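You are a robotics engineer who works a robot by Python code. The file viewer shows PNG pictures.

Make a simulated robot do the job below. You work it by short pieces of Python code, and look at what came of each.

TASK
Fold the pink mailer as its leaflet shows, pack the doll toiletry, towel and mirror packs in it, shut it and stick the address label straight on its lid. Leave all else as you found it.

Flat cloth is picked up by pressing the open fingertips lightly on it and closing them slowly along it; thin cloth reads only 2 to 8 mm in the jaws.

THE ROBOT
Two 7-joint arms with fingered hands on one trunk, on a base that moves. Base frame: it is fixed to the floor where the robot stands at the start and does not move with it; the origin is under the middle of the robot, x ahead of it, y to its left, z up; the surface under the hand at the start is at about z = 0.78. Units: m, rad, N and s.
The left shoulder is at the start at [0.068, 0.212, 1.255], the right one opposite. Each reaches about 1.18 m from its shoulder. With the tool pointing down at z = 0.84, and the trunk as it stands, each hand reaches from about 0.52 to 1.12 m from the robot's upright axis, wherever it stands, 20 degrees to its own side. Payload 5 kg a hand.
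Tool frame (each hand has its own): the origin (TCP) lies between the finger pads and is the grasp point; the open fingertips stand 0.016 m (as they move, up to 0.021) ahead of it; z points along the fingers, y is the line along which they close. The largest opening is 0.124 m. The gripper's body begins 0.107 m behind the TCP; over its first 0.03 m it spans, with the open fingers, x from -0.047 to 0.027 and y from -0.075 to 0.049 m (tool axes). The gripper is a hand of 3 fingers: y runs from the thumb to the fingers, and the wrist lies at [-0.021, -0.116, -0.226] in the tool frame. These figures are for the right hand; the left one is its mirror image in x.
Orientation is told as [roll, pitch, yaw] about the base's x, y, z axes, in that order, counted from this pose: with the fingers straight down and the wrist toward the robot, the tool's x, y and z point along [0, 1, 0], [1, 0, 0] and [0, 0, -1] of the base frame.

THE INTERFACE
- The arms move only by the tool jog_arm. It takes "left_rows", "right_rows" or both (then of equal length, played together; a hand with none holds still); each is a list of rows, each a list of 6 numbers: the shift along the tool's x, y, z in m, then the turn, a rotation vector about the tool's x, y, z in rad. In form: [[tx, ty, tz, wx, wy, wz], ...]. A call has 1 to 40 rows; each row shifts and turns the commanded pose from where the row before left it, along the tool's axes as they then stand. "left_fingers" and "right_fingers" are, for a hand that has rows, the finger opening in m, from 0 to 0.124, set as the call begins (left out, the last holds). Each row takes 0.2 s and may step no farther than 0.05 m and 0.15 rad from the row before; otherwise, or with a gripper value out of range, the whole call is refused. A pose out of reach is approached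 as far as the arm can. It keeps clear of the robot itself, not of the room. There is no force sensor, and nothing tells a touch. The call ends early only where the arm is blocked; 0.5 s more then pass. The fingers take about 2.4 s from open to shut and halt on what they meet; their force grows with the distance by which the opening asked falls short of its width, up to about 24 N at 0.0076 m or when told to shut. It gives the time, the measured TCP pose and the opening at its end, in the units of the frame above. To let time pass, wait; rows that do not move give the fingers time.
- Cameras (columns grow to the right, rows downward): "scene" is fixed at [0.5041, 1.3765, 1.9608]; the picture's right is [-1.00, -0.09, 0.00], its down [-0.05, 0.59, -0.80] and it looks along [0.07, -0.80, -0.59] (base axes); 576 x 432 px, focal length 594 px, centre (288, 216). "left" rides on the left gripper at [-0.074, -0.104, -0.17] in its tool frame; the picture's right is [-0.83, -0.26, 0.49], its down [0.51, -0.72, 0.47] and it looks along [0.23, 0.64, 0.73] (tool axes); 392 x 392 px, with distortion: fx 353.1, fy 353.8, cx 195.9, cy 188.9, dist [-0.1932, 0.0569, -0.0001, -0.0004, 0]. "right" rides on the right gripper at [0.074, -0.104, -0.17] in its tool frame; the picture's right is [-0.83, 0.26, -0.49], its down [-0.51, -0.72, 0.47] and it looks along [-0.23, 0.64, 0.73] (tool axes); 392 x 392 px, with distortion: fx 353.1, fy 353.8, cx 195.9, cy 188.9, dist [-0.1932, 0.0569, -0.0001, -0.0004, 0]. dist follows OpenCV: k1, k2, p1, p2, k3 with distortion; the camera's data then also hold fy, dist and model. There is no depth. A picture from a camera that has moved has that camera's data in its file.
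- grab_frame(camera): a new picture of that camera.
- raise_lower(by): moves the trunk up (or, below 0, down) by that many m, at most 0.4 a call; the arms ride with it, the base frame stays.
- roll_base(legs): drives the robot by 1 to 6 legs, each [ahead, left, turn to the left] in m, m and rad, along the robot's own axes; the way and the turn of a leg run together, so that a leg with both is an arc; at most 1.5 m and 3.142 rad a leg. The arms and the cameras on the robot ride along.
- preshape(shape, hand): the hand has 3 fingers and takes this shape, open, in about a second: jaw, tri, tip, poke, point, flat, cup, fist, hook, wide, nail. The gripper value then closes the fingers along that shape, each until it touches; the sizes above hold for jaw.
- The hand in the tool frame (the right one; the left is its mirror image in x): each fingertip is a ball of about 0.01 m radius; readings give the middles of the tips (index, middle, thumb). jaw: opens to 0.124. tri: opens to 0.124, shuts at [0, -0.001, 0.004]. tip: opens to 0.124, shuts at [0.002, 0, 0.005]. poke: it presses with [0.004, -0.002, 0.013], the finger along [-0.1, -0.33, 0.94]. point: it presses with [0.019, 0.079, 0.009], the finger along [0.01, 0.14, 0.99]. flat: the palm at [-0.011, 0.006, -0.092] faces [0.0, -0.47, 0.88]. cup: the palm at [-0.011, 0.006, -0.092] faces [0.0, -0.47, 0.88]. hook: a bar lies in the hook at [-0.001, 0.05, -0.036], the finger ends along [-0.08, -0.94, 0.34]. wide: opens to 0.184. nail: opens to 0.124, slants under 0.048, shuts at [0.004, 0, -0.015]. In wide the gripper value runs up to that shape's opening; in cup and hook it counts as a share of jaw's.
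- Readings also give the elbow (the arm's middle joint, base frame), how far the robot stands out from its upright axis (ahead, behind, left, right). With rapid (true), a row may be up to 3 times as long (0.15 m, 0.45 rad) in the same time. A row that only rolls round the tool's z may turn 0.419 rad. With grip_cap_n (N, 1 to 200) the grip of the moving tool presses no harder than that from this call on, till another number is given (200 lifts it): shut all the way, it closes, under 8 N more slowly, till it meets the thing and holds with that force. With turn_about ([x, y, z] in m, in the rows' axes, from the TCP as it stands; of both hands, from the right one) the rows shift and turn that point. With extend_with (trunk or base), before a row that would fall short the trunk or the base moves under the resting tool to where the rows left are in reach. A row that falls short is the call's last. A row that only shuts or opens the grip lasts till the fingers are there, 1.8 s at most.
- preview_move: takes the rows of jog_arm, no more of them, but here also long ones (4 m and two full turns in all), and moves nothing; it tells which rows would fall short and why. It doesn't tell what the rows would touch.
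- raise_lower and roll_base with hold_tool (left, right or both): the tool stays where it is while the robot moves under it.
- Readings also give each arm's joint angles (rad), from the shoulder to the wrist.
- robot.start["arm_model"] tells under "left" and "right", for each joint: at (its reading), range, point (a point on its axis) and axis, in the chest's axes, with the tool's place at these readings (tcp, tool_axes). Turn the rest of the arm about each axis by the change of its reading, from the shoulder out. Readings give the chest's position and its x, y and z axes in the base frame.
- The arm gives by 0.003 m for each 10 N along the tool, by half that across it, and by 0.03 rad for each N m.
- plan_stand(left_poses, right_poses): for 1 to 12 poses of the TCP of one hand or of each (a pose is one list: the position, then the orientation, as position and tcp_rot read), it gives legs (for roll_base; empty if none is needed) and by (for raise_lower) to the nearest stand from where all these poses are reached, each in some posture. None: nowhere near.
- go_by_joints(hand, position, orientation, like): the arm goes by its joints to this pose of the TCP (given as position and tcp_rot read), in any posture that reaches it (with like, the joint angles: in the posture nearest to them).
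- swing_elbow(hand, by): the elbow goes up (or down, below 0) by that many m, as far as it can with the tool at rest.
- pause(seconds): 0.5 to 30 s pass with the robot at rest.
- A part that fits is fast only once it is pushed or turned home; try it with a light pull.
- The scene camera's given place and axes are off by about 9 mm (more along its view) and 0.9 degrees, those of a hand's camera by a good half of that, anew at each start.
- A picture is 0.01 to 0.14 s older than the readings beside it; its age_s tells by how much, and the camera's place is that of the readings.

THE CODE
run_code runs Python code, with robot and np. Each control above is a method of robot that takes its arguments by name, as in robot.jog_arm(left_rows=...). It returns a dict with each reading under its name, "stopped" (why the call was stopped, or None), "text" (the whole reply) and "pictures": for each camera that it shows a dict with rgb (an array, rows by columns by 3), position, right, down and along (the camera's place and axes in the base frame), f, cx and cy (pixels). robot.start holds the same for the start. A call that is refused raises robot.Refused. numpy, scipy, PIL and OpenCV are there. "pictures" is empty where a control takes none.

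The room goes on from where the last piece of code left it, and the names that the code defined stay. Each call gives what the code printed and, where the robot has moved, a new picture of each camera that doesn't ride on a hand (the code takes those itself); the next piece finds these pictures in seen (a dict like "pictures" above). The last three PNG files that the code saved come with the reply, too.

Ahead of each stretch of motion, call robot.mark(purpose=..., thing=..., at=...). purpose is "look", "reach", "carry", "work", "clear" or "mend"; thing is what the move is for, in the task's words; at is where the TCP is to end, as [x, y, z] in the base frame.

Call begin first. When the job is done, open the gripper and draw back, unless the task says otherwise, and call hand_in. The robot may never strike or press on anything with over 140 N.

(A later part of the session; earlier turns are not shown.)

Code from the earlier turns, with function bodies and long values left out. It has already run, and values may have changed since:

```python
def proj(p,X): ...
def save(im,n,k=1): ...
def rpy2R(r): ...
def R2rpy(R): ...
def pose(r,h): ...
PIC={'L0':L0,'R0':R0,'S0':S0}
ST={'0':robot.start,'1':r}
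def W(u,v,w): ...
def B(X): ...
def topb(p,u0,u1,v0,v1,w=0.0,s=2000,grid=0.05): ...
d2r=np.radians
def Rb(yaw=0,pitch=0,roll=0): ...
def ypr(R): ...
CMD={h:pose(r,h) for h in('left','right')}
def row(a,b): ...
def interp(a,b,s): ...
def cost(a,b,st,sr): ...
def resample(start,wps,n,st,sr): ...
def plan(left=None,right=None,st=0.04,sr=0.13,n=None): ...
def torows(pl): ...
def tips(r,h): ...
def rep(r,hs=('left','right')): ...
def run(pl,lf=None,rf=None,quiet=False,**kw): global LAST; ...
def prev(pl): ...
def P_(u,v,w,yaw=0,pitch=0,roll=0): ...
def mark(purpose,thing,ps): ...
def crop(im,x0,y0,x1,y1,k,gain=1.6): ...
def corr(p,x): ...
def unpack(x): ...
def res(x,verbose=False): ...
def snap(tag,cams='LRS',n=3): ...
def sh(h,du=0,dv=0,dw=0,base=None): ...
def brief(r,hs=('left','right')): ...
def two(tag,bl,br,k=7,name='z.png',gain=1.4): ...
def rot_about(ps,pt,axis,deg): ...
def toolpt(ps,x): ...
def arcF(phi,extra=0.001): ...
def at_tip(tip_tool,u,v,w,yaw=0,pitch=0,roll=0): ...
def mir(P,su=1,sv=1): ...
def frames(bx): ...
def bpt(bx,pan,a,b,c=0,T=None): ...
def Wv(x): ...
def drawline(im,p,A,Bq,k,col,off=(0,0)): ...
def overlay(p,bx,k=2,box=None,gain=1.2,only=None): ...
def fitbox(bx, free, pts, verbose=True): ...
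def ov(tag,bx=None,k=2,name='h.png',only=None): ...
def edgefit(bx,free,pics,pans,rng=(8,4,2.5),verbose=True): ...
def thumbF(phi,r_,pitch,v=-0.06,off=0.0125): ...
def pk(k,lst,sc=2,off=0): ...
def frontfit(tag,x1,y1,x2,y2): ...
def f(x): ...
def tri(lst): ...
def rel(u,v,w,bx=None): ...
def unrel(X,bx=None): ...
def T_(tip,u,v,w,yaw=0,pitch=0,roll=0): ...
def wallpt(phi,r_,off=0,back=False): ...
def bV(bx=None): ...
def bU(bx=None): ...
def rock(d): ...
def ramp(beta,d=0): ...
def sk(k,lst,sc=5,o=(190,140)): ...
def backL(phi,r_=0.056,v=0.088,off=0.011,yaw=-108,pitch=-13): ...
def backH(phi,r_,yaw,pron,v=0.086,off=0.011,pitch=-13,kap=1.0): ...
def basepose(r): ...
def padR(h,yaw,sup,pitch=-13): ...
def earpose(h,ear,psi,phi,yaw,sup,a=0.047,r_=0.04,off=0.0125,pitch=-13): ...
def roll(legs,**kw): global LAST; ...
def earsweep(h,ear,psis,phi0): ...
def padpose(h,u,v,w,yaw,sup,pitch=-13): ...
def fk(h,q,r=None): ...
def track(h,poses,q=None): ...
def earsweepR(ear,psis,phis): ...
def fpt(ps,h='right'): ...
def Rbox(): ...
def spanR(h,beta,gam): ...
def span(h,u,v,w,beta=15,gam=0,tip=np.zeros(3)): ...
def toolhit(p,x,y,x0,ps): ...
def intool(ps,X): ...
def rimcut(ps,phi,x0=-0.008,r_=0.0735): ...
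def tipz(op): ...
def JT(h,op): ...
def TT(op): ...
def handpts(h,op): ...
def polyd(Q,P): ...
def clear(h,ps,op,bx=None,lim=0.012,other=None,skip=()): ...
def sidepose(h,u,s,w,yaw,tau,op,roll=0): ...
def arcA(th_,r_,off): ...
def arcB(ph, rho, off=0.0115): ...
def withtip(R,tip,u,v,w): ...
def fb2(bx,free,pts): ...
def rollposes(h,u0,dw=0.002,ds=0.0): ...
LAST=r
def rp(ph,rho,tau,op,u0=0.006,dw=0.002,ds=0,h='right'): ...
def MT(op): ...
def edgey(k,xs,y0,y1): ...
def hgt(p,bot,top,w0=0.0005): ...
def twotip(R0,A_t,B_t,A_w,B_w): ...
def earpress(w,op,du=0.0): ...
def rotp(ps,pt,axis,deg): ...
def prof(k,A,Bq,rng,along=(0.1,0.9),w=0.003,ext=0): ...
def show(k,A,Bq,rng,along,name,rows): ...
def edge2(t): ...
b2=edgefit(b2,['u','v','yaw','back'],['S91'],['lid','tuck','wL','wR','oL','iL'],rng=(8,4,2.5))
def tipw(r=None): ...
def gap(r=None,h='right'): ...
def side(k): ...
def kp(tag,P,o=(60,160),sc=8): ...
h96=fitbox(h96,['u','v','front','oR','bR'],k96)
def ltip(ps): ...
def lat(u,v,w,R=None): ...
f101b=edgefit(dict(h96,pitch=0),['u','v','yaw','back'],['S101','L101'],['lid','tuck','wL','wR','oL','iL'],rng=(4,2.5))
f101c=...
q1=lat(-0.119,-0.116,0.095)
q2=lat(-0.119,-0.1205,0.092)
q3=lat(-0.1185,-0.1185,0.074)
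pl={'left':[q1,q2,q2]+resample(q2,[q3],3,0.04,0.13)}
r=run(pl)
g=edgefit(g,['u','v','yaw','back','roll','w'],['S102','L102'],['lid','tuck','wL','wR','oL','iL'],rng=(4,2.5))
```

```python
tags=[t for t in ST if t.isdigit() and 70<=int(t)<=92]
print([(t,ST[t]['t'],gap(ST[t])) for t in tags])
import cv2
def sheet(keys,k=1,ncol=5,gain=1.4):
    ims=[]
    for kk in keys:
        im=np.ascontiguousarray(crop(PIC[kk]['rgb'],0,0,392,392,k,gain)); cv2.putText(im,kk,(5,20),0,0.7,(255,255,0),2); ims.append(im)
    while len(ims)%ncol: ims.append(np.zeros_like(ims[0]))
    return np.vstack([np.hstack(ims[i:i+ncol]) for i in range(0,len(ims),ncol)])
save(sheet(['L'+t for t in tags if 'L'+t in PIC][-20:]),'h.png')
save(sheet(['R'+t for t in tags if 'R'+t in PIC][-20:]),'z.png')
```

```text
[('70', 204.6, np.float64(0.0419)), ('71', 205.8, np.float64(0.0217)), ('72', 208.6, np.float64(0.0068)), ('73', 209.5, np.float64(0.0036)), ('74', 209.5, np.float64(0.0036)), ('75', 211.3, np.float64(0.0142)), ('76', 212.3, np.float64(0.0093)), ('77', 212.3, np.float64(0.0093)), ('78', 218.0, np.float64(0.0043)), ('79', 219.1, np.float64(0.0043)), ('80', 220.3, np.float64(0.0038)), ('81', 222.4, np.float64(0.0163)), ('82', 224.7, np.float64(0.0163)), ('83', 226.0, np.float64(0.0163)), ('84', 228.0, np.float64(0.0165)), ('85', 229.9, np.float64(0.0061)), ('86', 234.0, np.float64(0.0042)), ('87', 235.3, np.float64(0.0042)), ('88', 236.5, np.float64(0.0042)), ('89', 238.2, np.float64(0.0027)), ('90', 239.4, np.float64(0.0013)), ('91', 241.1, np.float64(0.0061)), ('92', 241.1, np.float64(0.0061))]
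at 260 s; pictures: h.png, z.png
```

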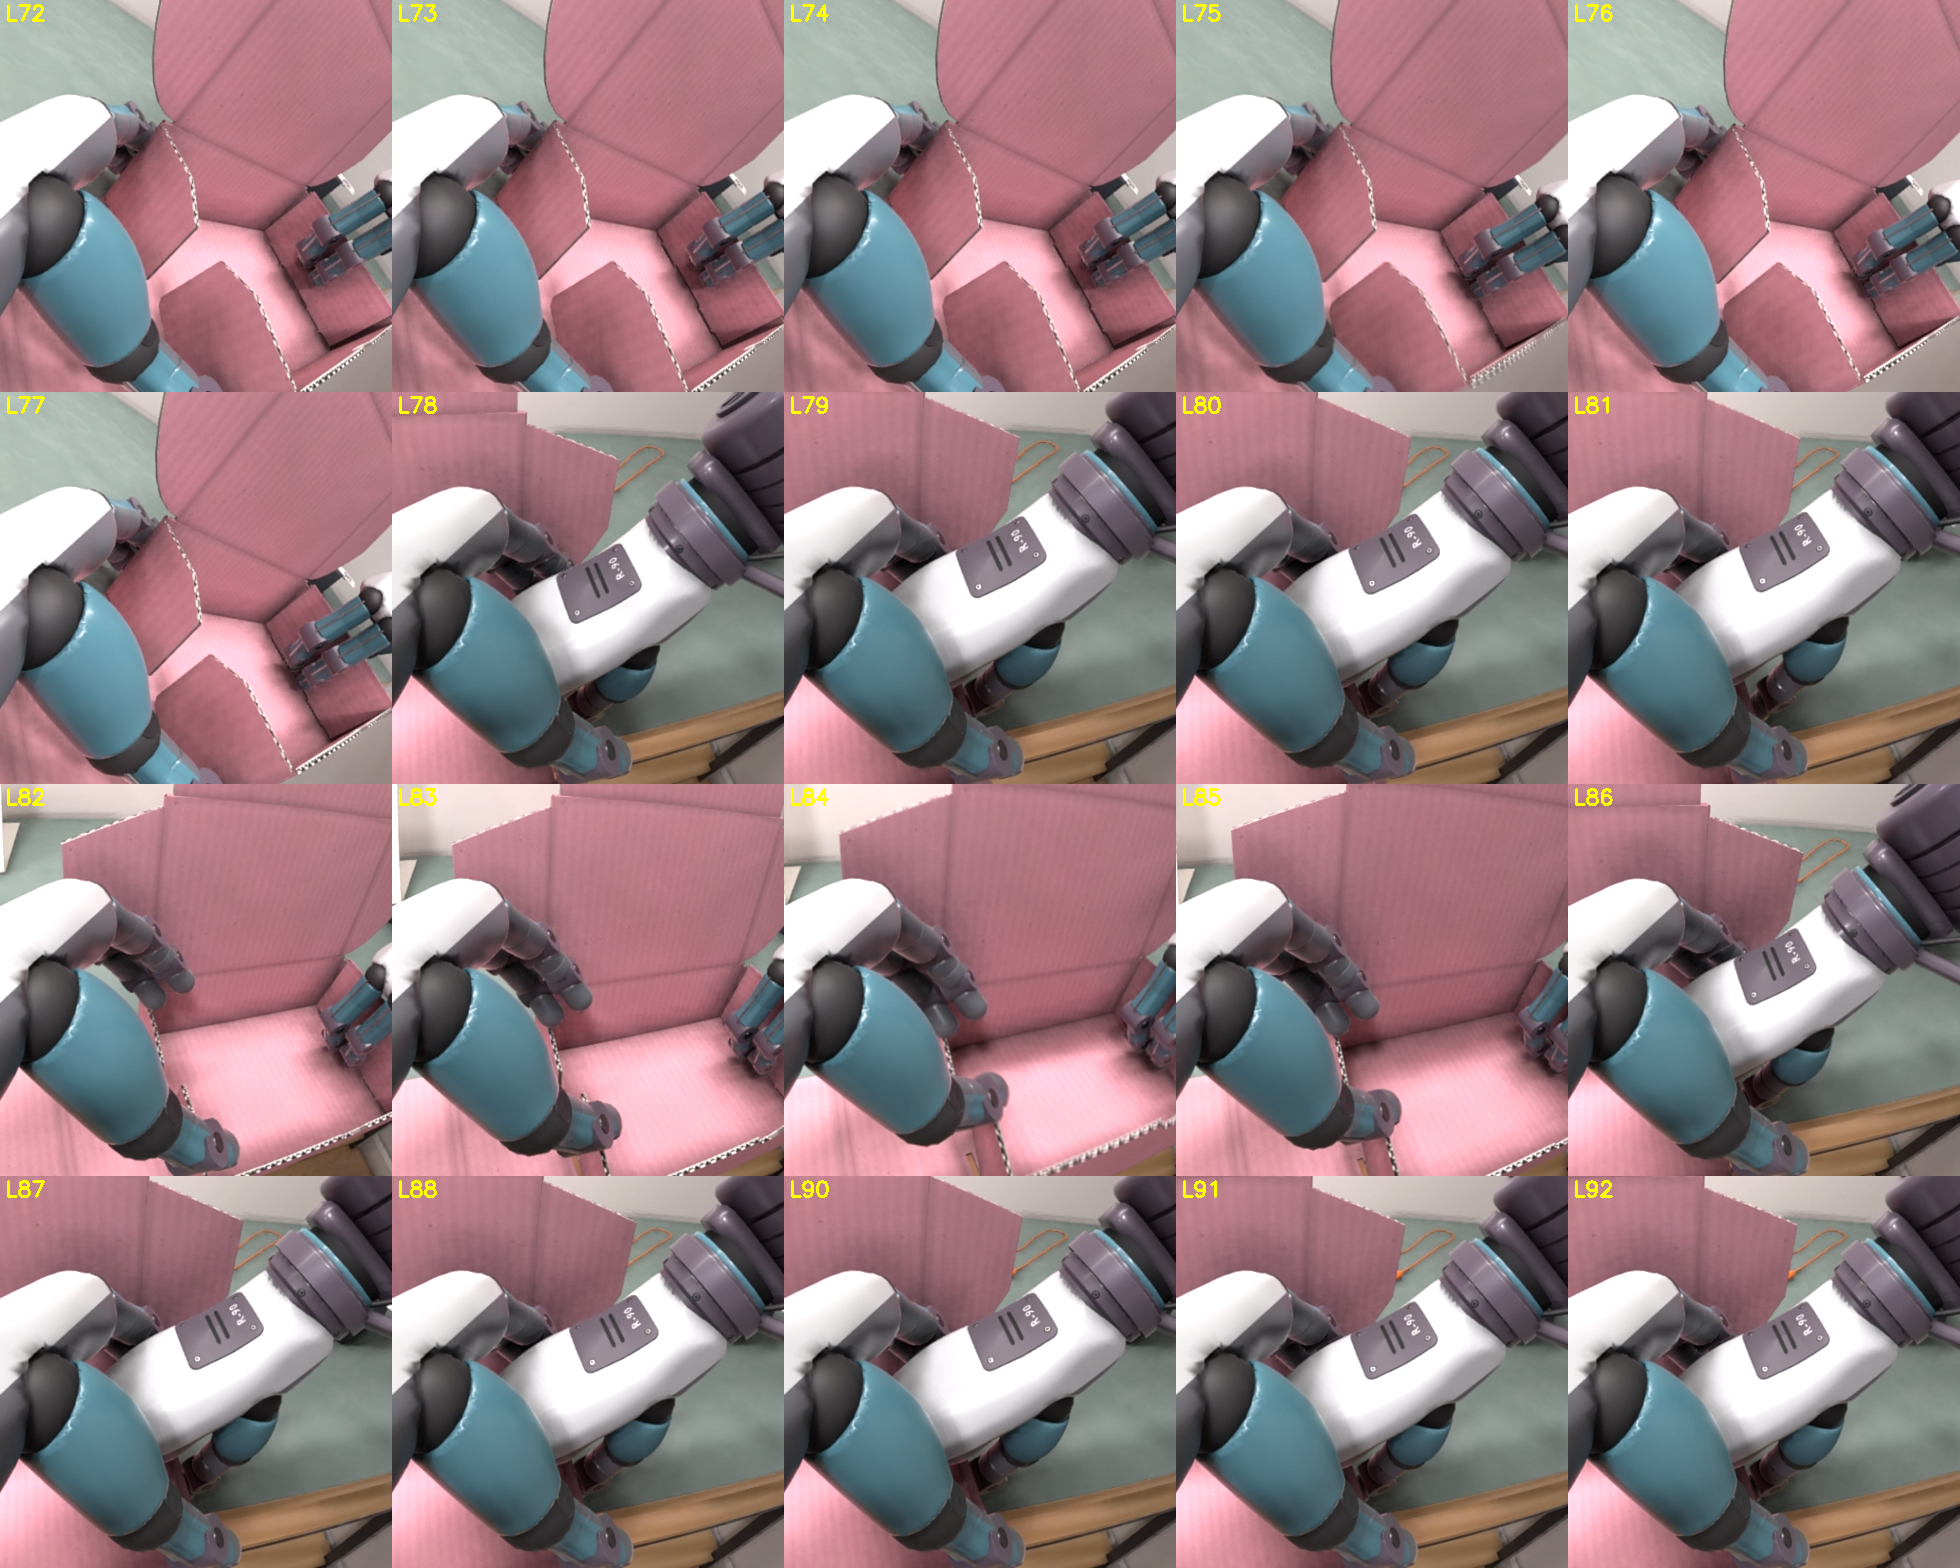

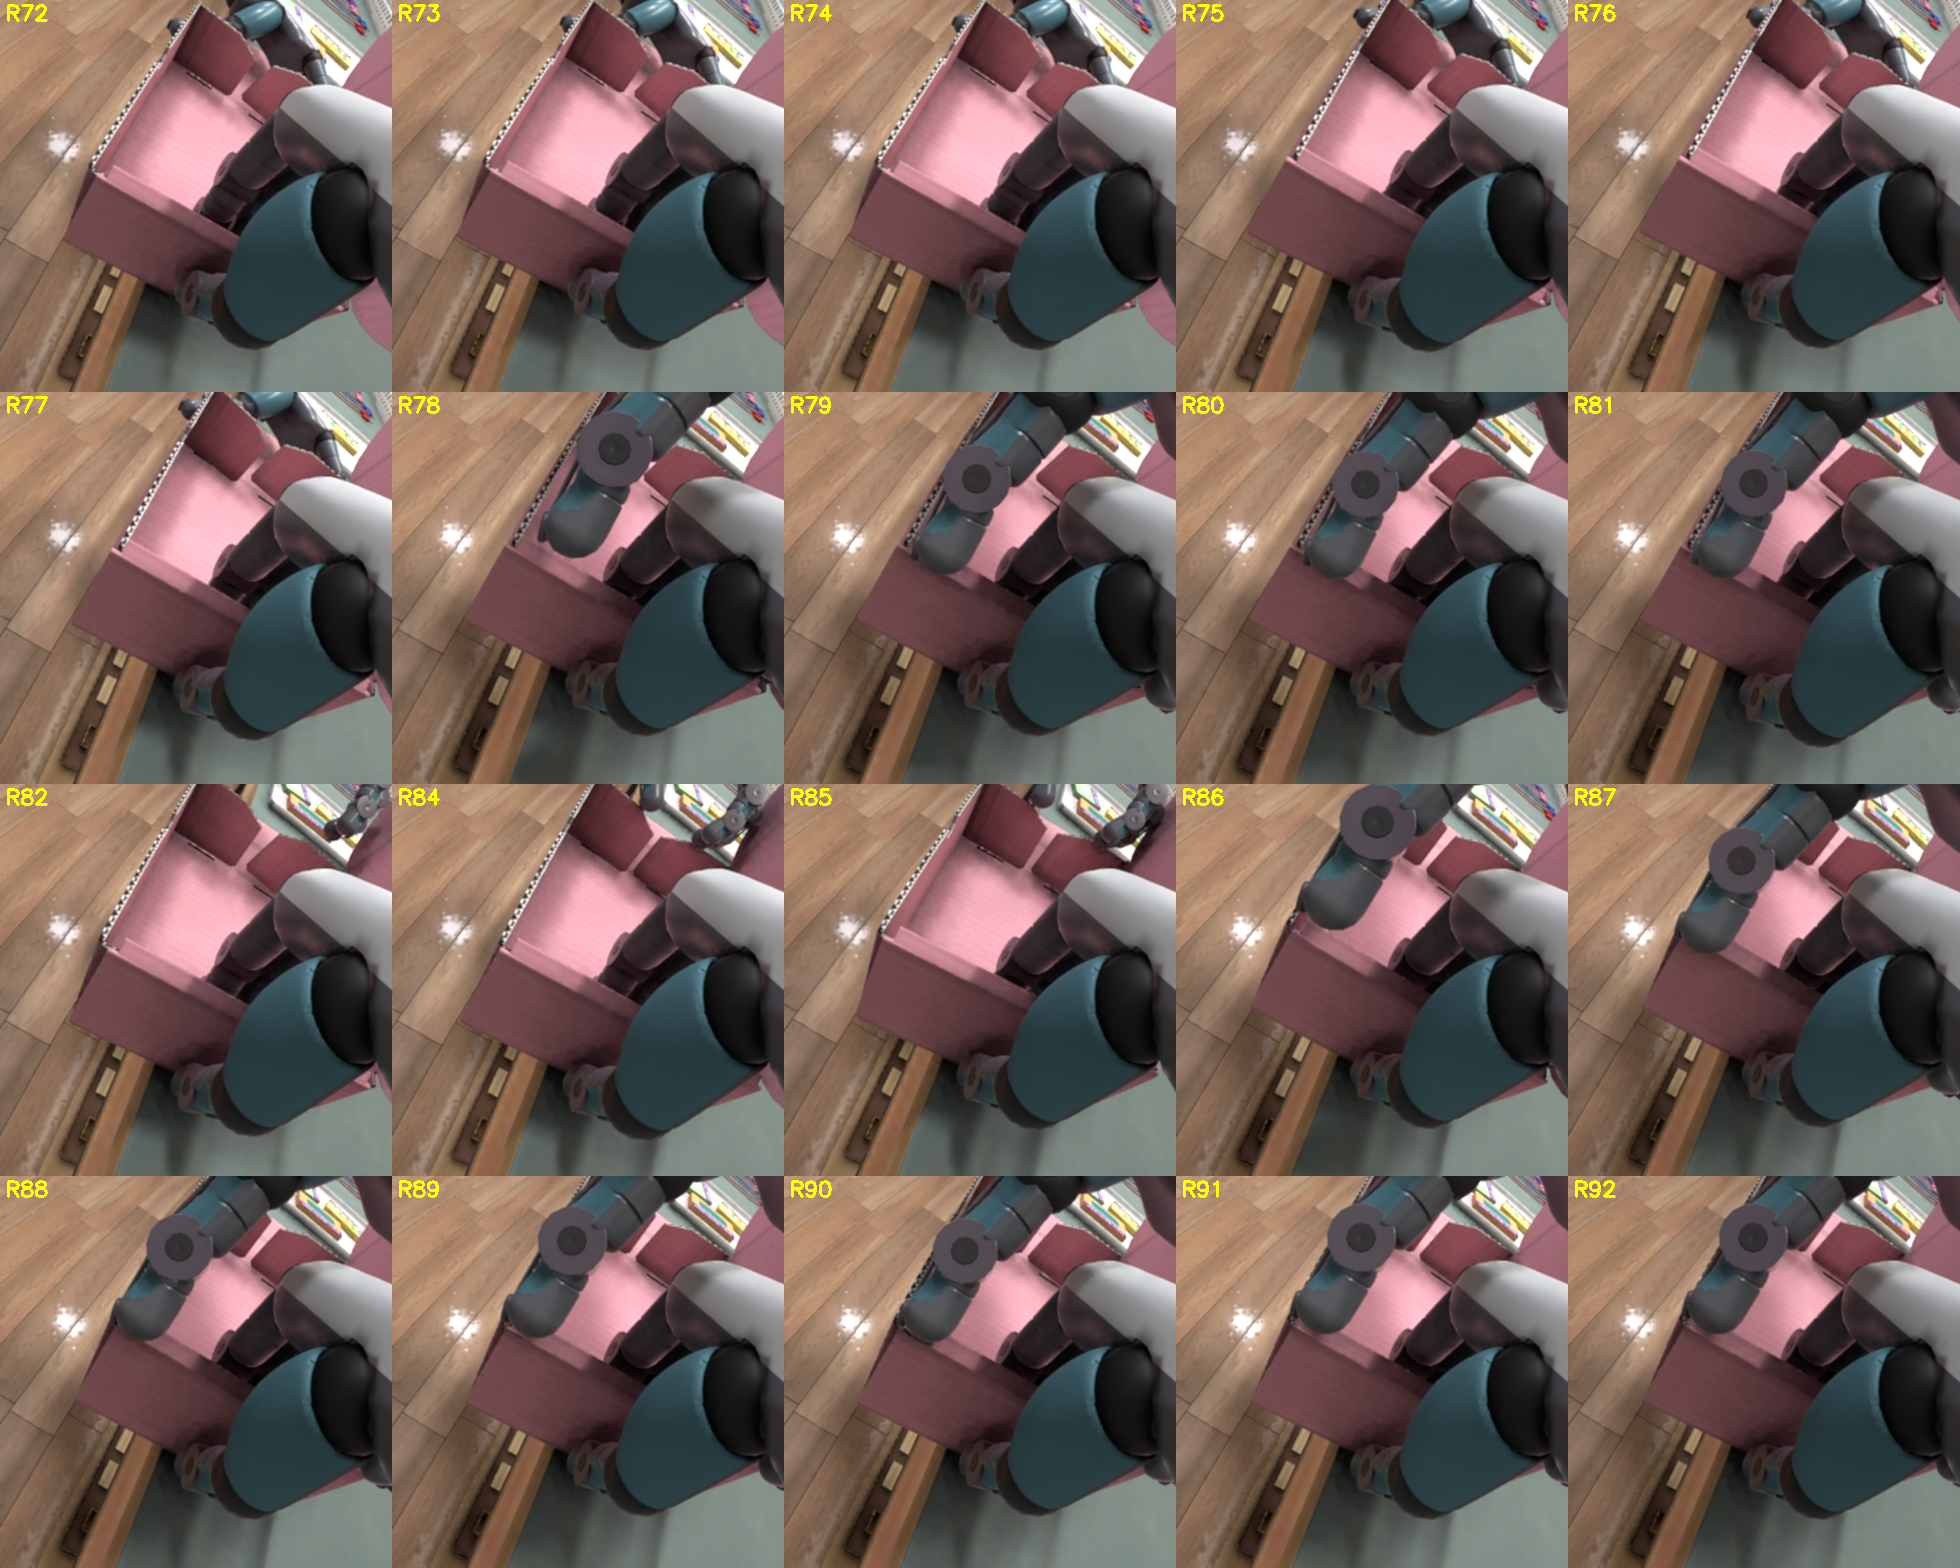

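```python
def strip(tag,bx,u0=-0.085,u1=0.0,k=8000):
    # resample picture on the plane w=0.076, box-aligned
    p=PIC['R'+tag]; us=np.arange(u0,u1,1/k); vs=np.arange(-0.100,-0.130,-1/k)
    UU,VV=np.meshgrid(us,vs); c,s=np.cos(d2r(bx['yaw'])),np.sin(d2r(bx['yaw']))
    X=np.stack([bx['u']+c*UU-s*VV,bx['v']+s*UU+c*VV,np.full_like(UU,0.076)],-1).reshape(-1,3)
    uv=proj(p,Wv(X)).reshape(*UU.shape,2)-0.5
    im=cv2.remap(p['rgb'],uv[...,0].astype(np.float32),uv[...,1].astype(np.float32),cv2.INTER_CUBIC)
    im=np.ascontiguousarray(np.clip(im*1.7,0,255).astype(np.uint8)); cv2.putText(im,tag,(5,20),0,0.7,(255,255,0),2); return im
FB={}
for t in ['74','77','78','80','81','82','85','86','88','90','92','93','94','95']:
    best=None
    for y0 in (2.5,4.6):
        b=dict(b2,yaw=y0,u=-0.18 if y0<3 else -0.1845,v=0.011)
        f=edgefit(b,['u','v','yaw','back'],['S'+t],['lid','tuck','wL','wR','oL','iL'],rng=(6,4,2.5),verbose=False)
        best=best or f
    FB[t]=f; print(t,{k:round(f[k],4) for k in ('u','v','yaw','back')})
ims=[strip(t,FB[t]) for t in FB]
save(np.vstack([np.hstack(ims[i:i+2]) for i in range(0,len(ims),2)]),'h.png')
print(unrel(B(PIC['R93']['position']),FB['93']))
```

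```text
74 {'u': -0.1454, 'v': -0.2041, 'yaw': 10.885, 'back': 90.9034}
77 {'u': -0.1948, 'v': 0.0011, 'yaw': 11.9004, 'back': 89.226}
78 {'u': -0.1759, 'v': 0.0124, 'yaw': 1.1257, 'back': 84.7421}
80 {'u': -0.1953, 'v': 0.0072, 'yaw': 11.7666, 'back': 89.456}
81 {'u': -0.1943, 'v': 0.0074, 'yaw': 11.712, 'back': 89.6343}
82 {'u': -0.1745, 'v': 0.0099, 'yaw': 3.672, 'back': 89.9956}
85 {'u': -0.1414, 'v': 0.0114, 'yaw': 6.5348, 'back': 98.3404}
86 {'u': -0.1786, 'v': 0.0101, 'yaw': 2.3878, 'back': 88.4674}
88 {'u': -0.1788, 'v': 0.0101, 'yaw': 2.3245, 'back': 88.2276}
90 {'u': -0.1843, 'v': 0.0051, 'yaw': 4.362, 'back': 85.5497}
92 {'u': -0.1846, 'v': 0.0114, 'yaw': 4.6972, 'back': 87.2533}
93 {'u': -0.1852, 'v': 0.0076, 'yaw': 5.1161, 'back': 86.3427}
94 {'u': -0.1849, 'v': 0.0116, 'yaw': 5.2965, 'back': 87.8094}
95 {'u': -0.1867, 'v': 0.0166, 'yaw': 6.5742, 'back': 85.8698}
[-0.0818 -0.2086  0.1865]
at 260 s; pictures: h.png
```

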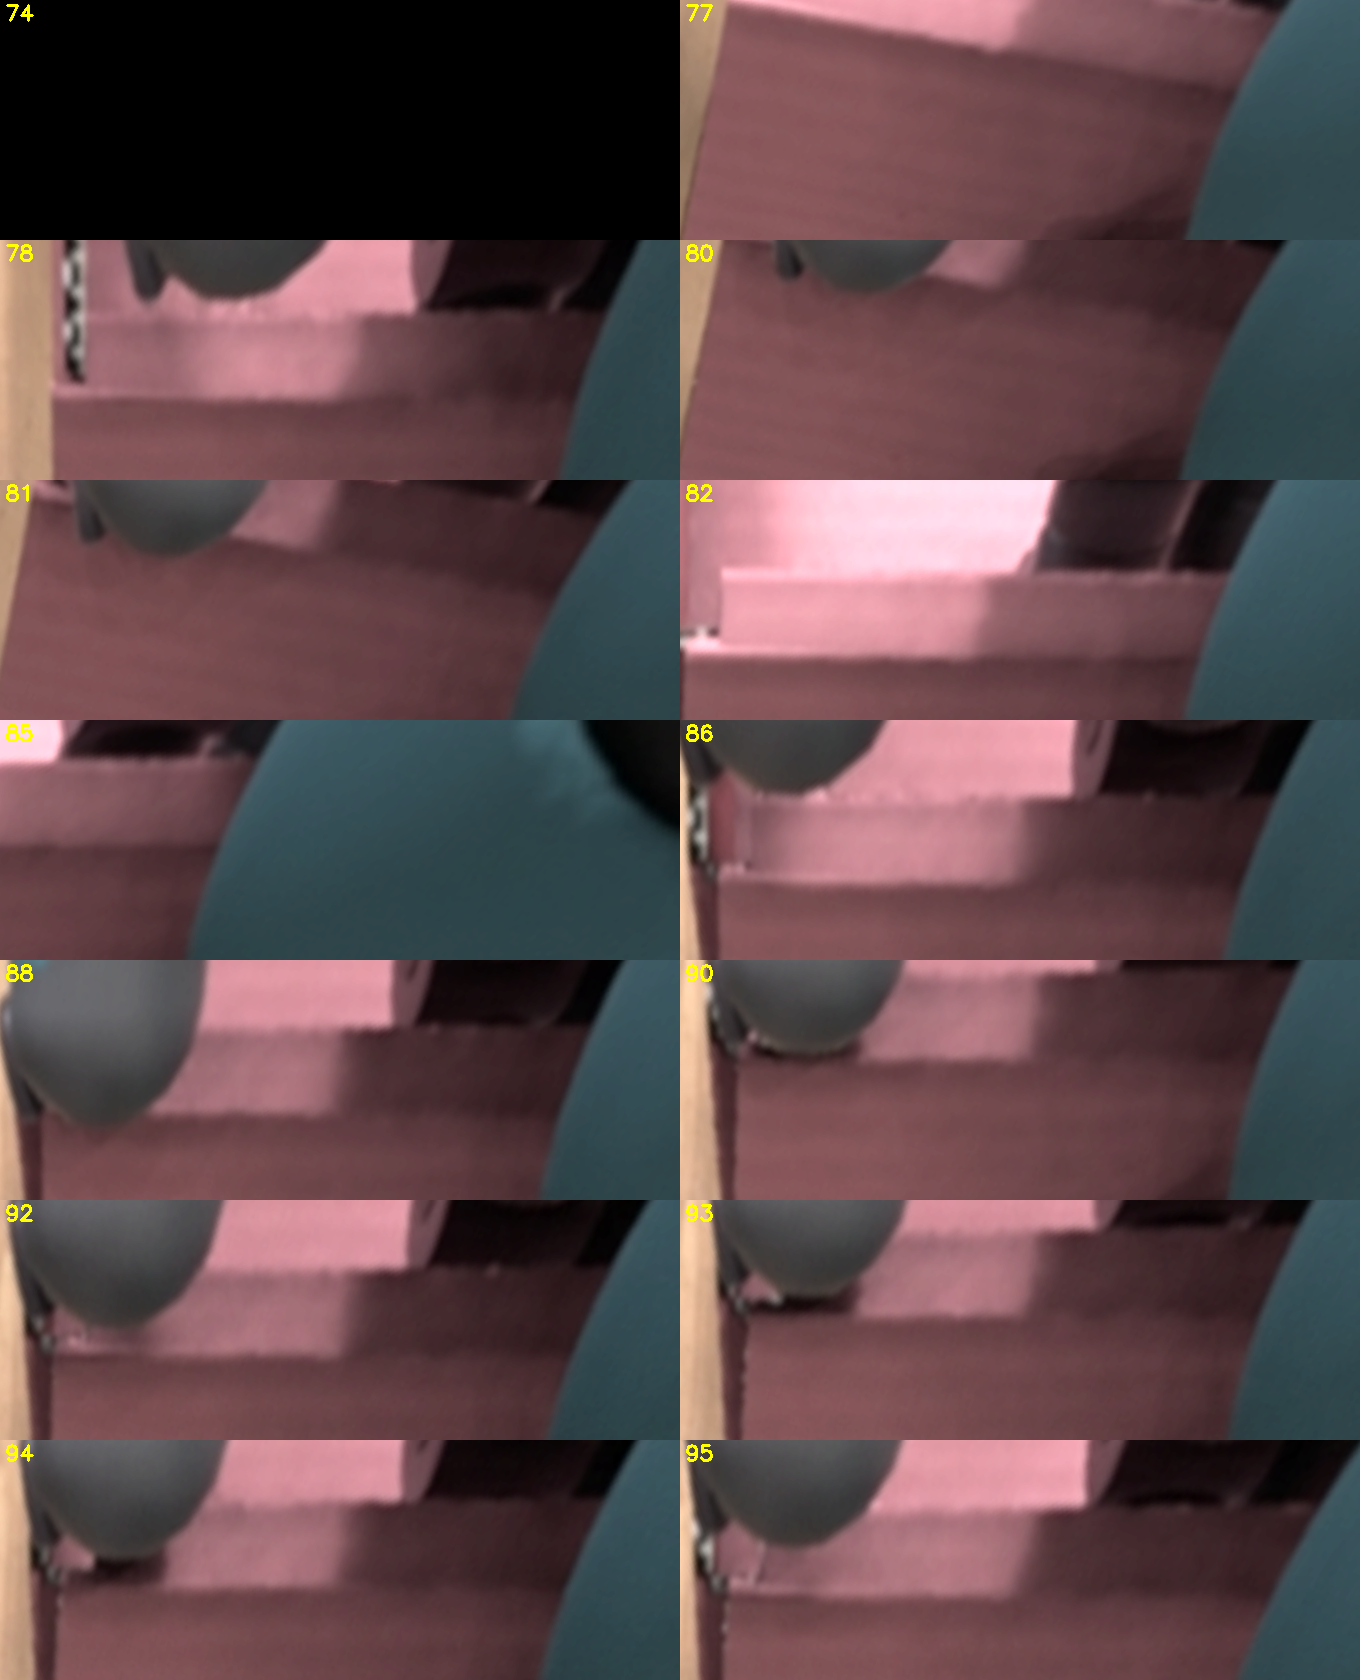

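```python
save(np.hstack([crop(PIC[k]['rgb'],255,175,365,365,6,1.7) for k in ('L71','L73','L77')]),'h.png')
save(np.hstack([crop(PIC[k]['rgb'],300,160,392,320,6,1.7) for k in ('L82','L84','L85')]),'z.png')
print([ (t,ST[t]['t']) for t in ST if t.isdigit() and 52<=int(t)<=71])
save(sheet([c+t for t in ['58','60','62','64','66','67','68','69','70','71'] for c in 'LR' if c+t in PIC]),'l.png')
```

```text
[('52', 171.8), ('53', 175.5), ('54', 175.5), ('55', 177.0), ('56', 179.7), ('57', 183.2), ('58', 185.7), ('59', 187.5), ('60', 190.4), ('61', 190.4), ('62', 194.8), ('63', 196.1), ('64', 197.2), ('65', 197.2), ('66', 198.4), ('67', 199.2), ('68', 201.9), ('69', 203.7), ('70', 204.6), ('71', 205.8)]
at 260 s; pictures: h.png, z.png, l.png
```

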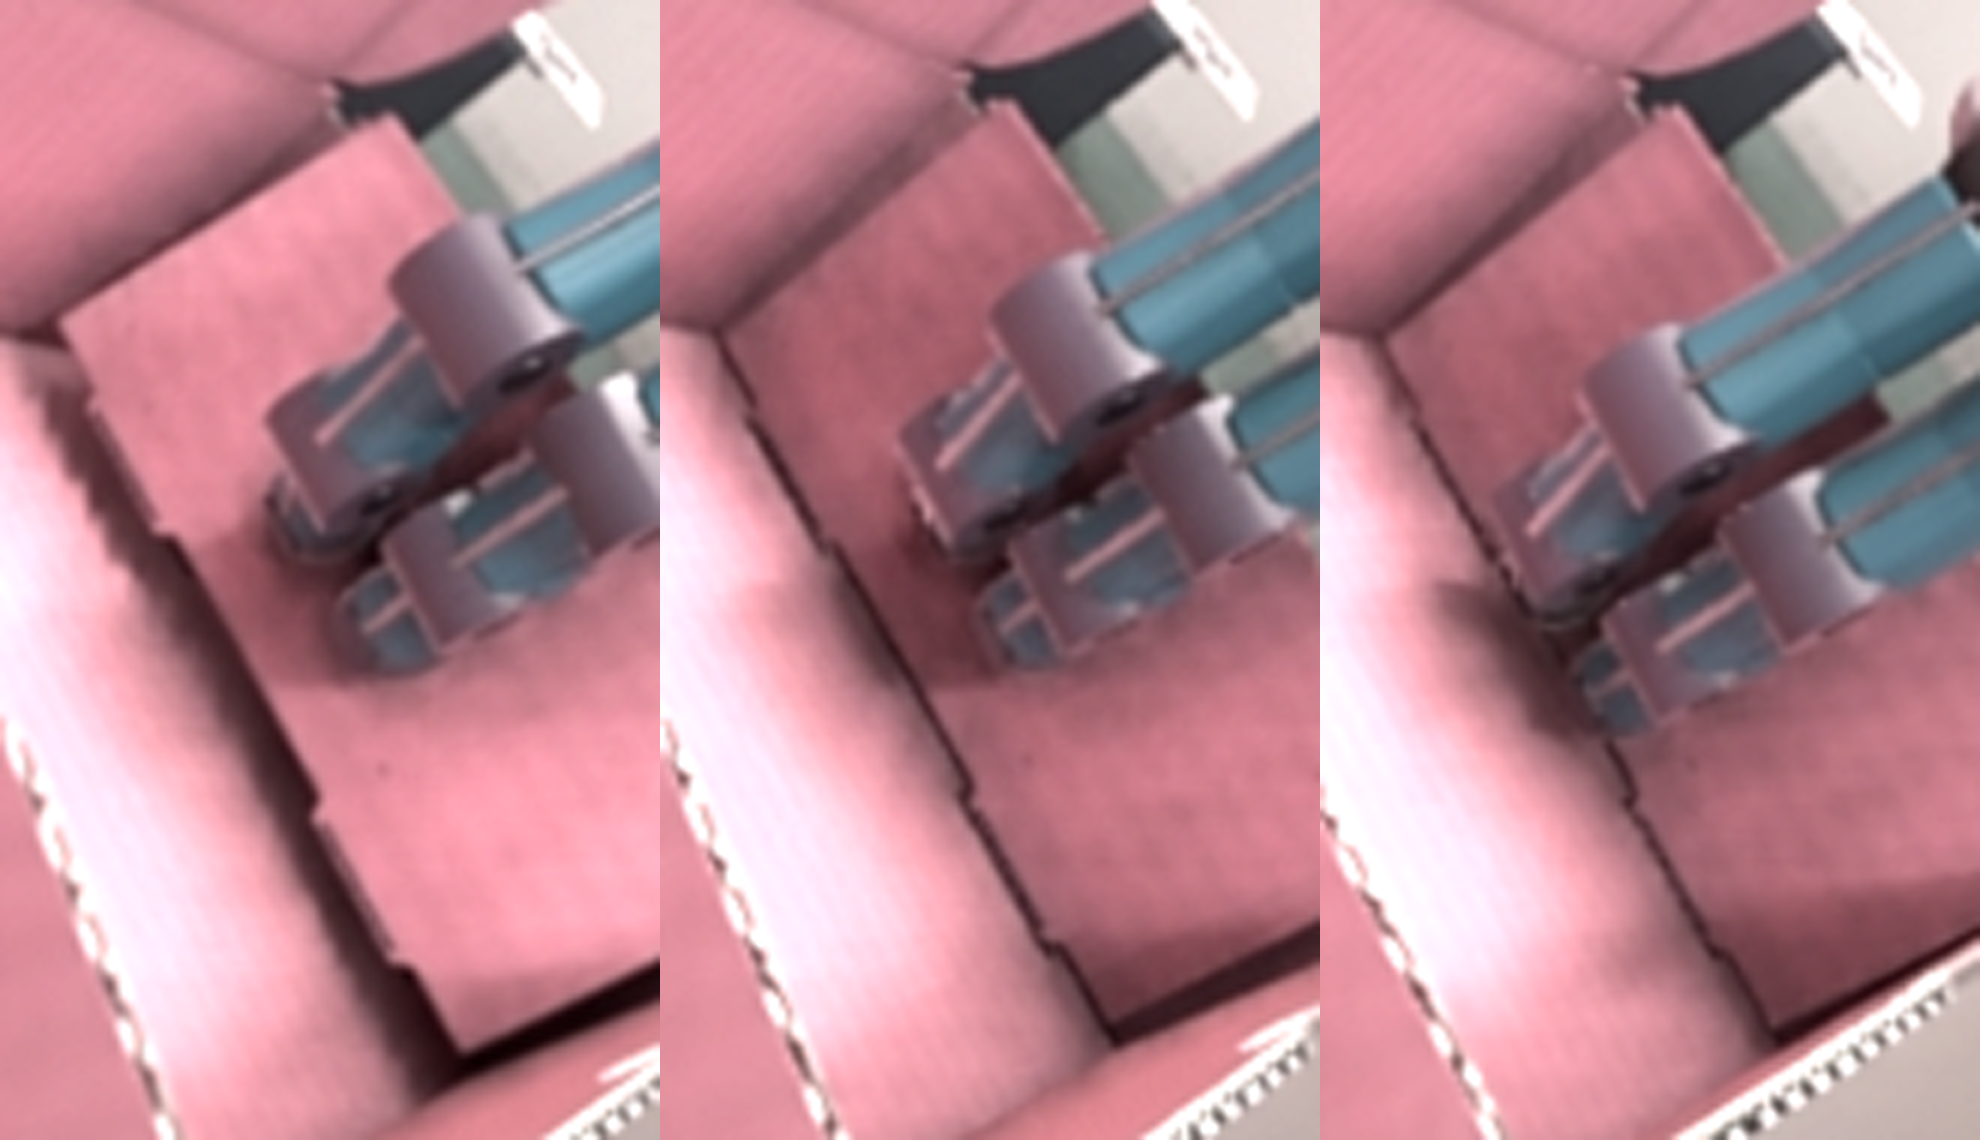

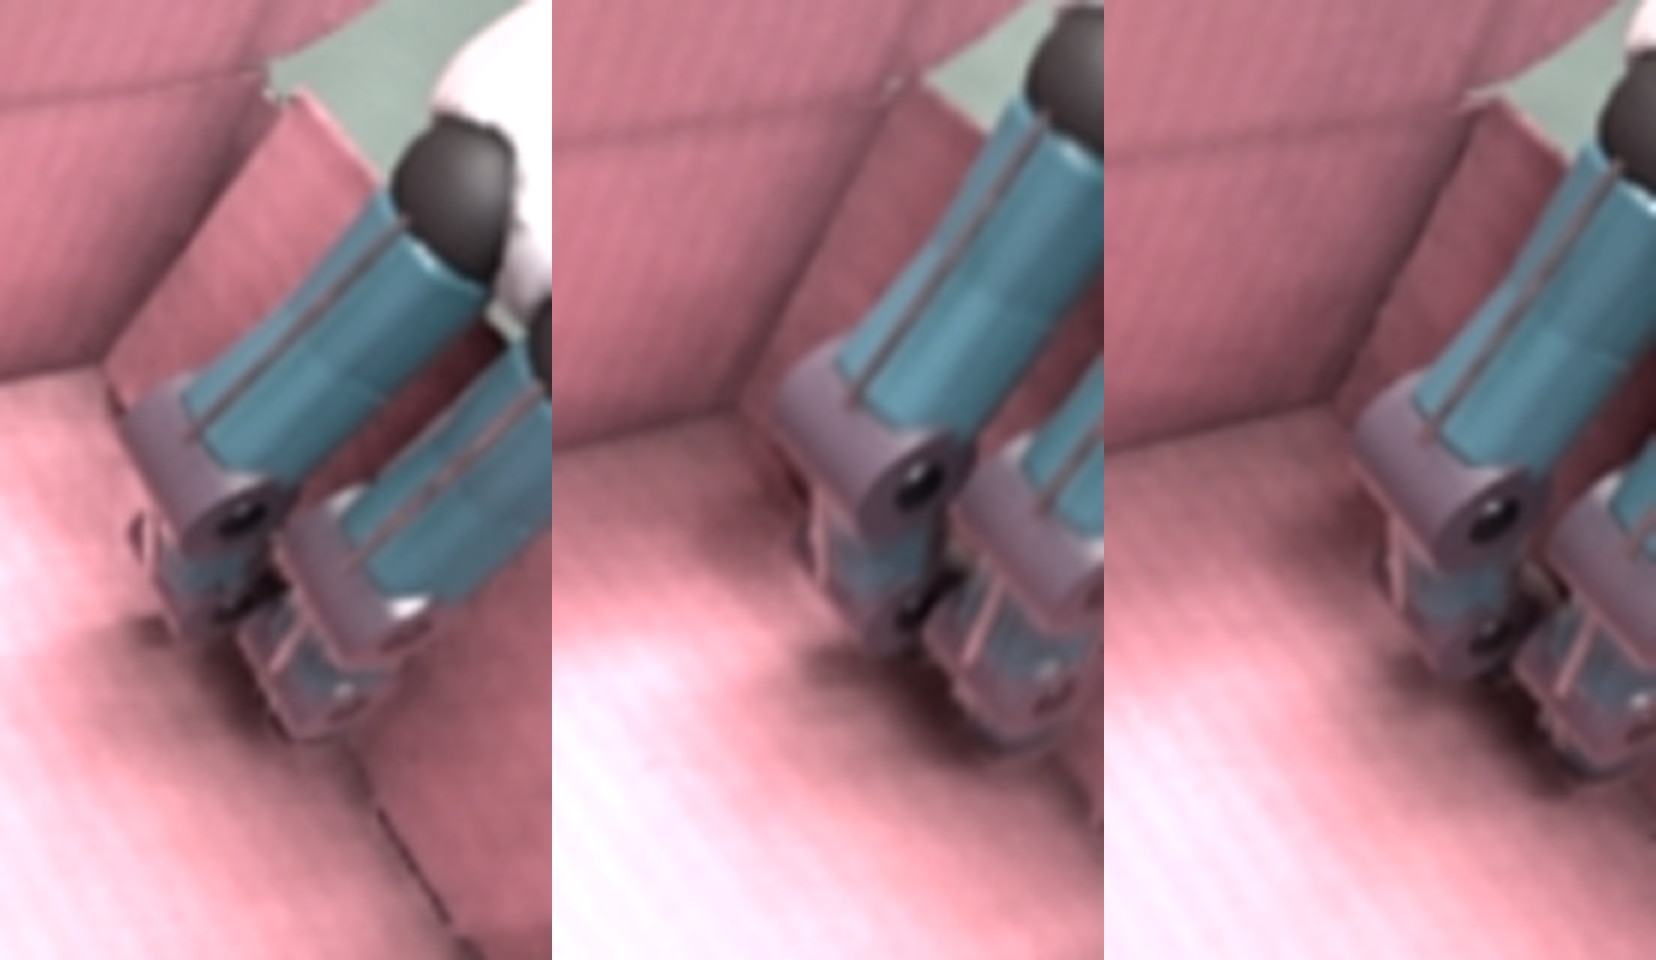

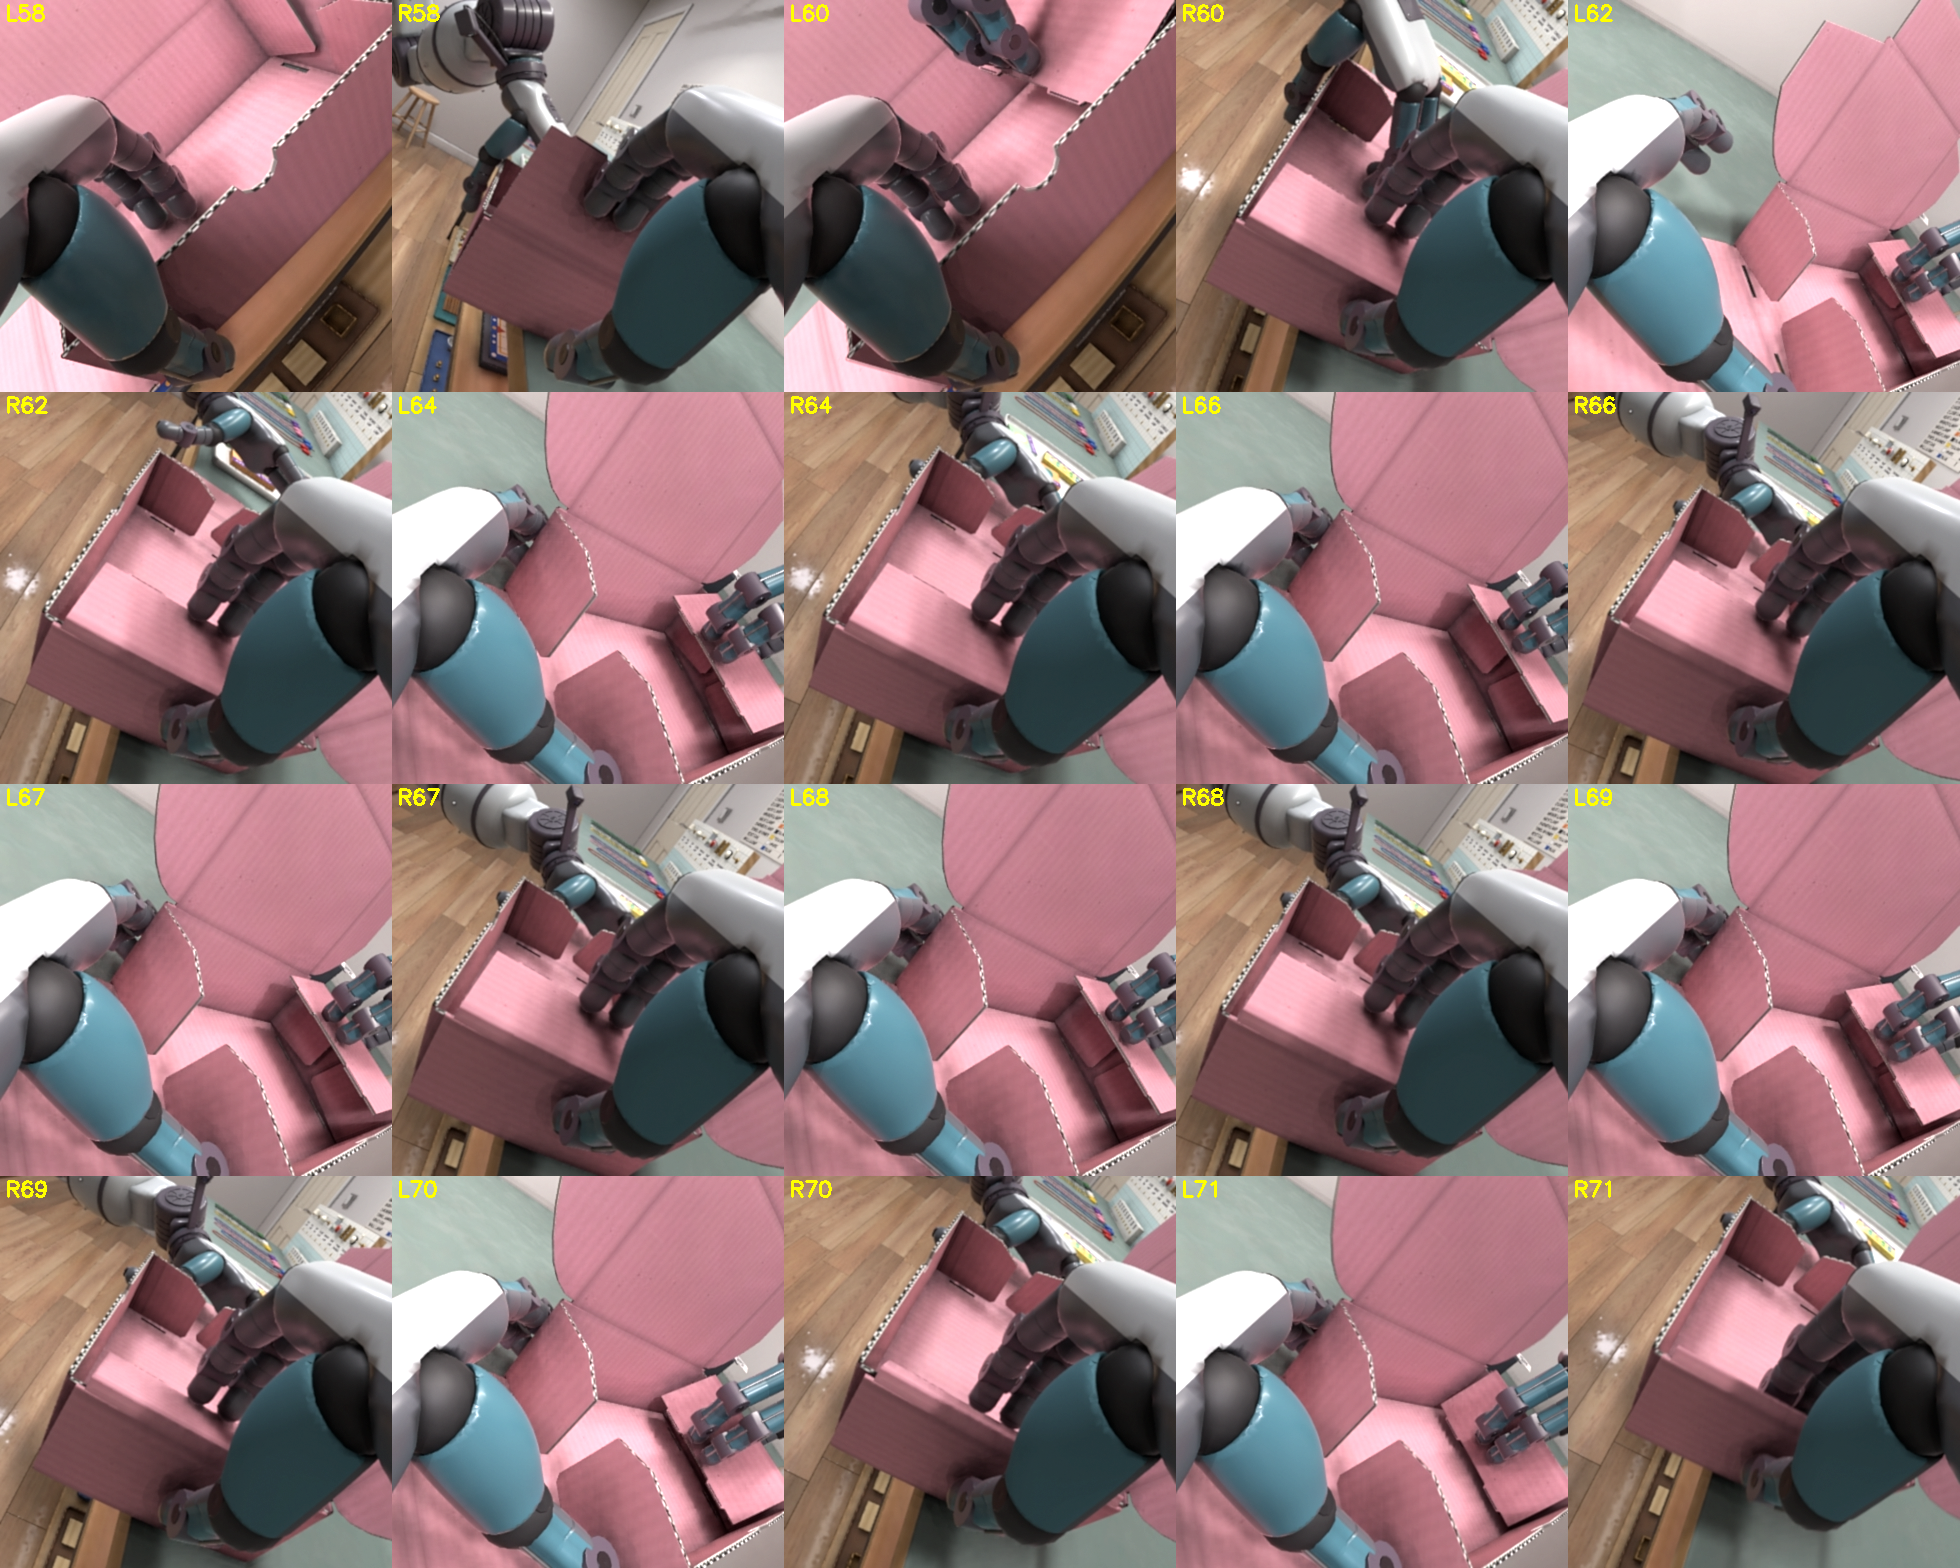

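```python
save(np.hstack([crop(PIC[k]['rgb'],255,215,305,285,12,1.7) for k in ('L71','L73','L77')]),'h.png')
save(np.hstack([crop(PIC[k]['rgb'],295,290,345,360,12,1.7) for k in ('L71','L73','L77')]),'z.png')
print(B(PIC['L73']['position']),B(PIC['L77']['position']),B(PIC['L82']['position']))
save(np.hstack([crop(PIC['L60']['rgb'],200,50,330,130,8,1.5),crop(PIC['L69']['rgb'],260,250,350,330,8,1.5)]),'l.png')
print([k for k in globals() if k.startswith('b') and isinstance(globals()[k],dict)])
```

```text
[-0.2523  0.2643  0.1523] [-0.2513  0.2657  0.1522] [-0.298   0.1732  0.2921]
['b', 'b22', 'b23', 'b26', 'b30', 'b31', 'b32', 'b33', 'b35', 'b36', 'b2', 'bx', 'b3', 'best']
at 260 s; pictures: h.png, z.png, l.png
```

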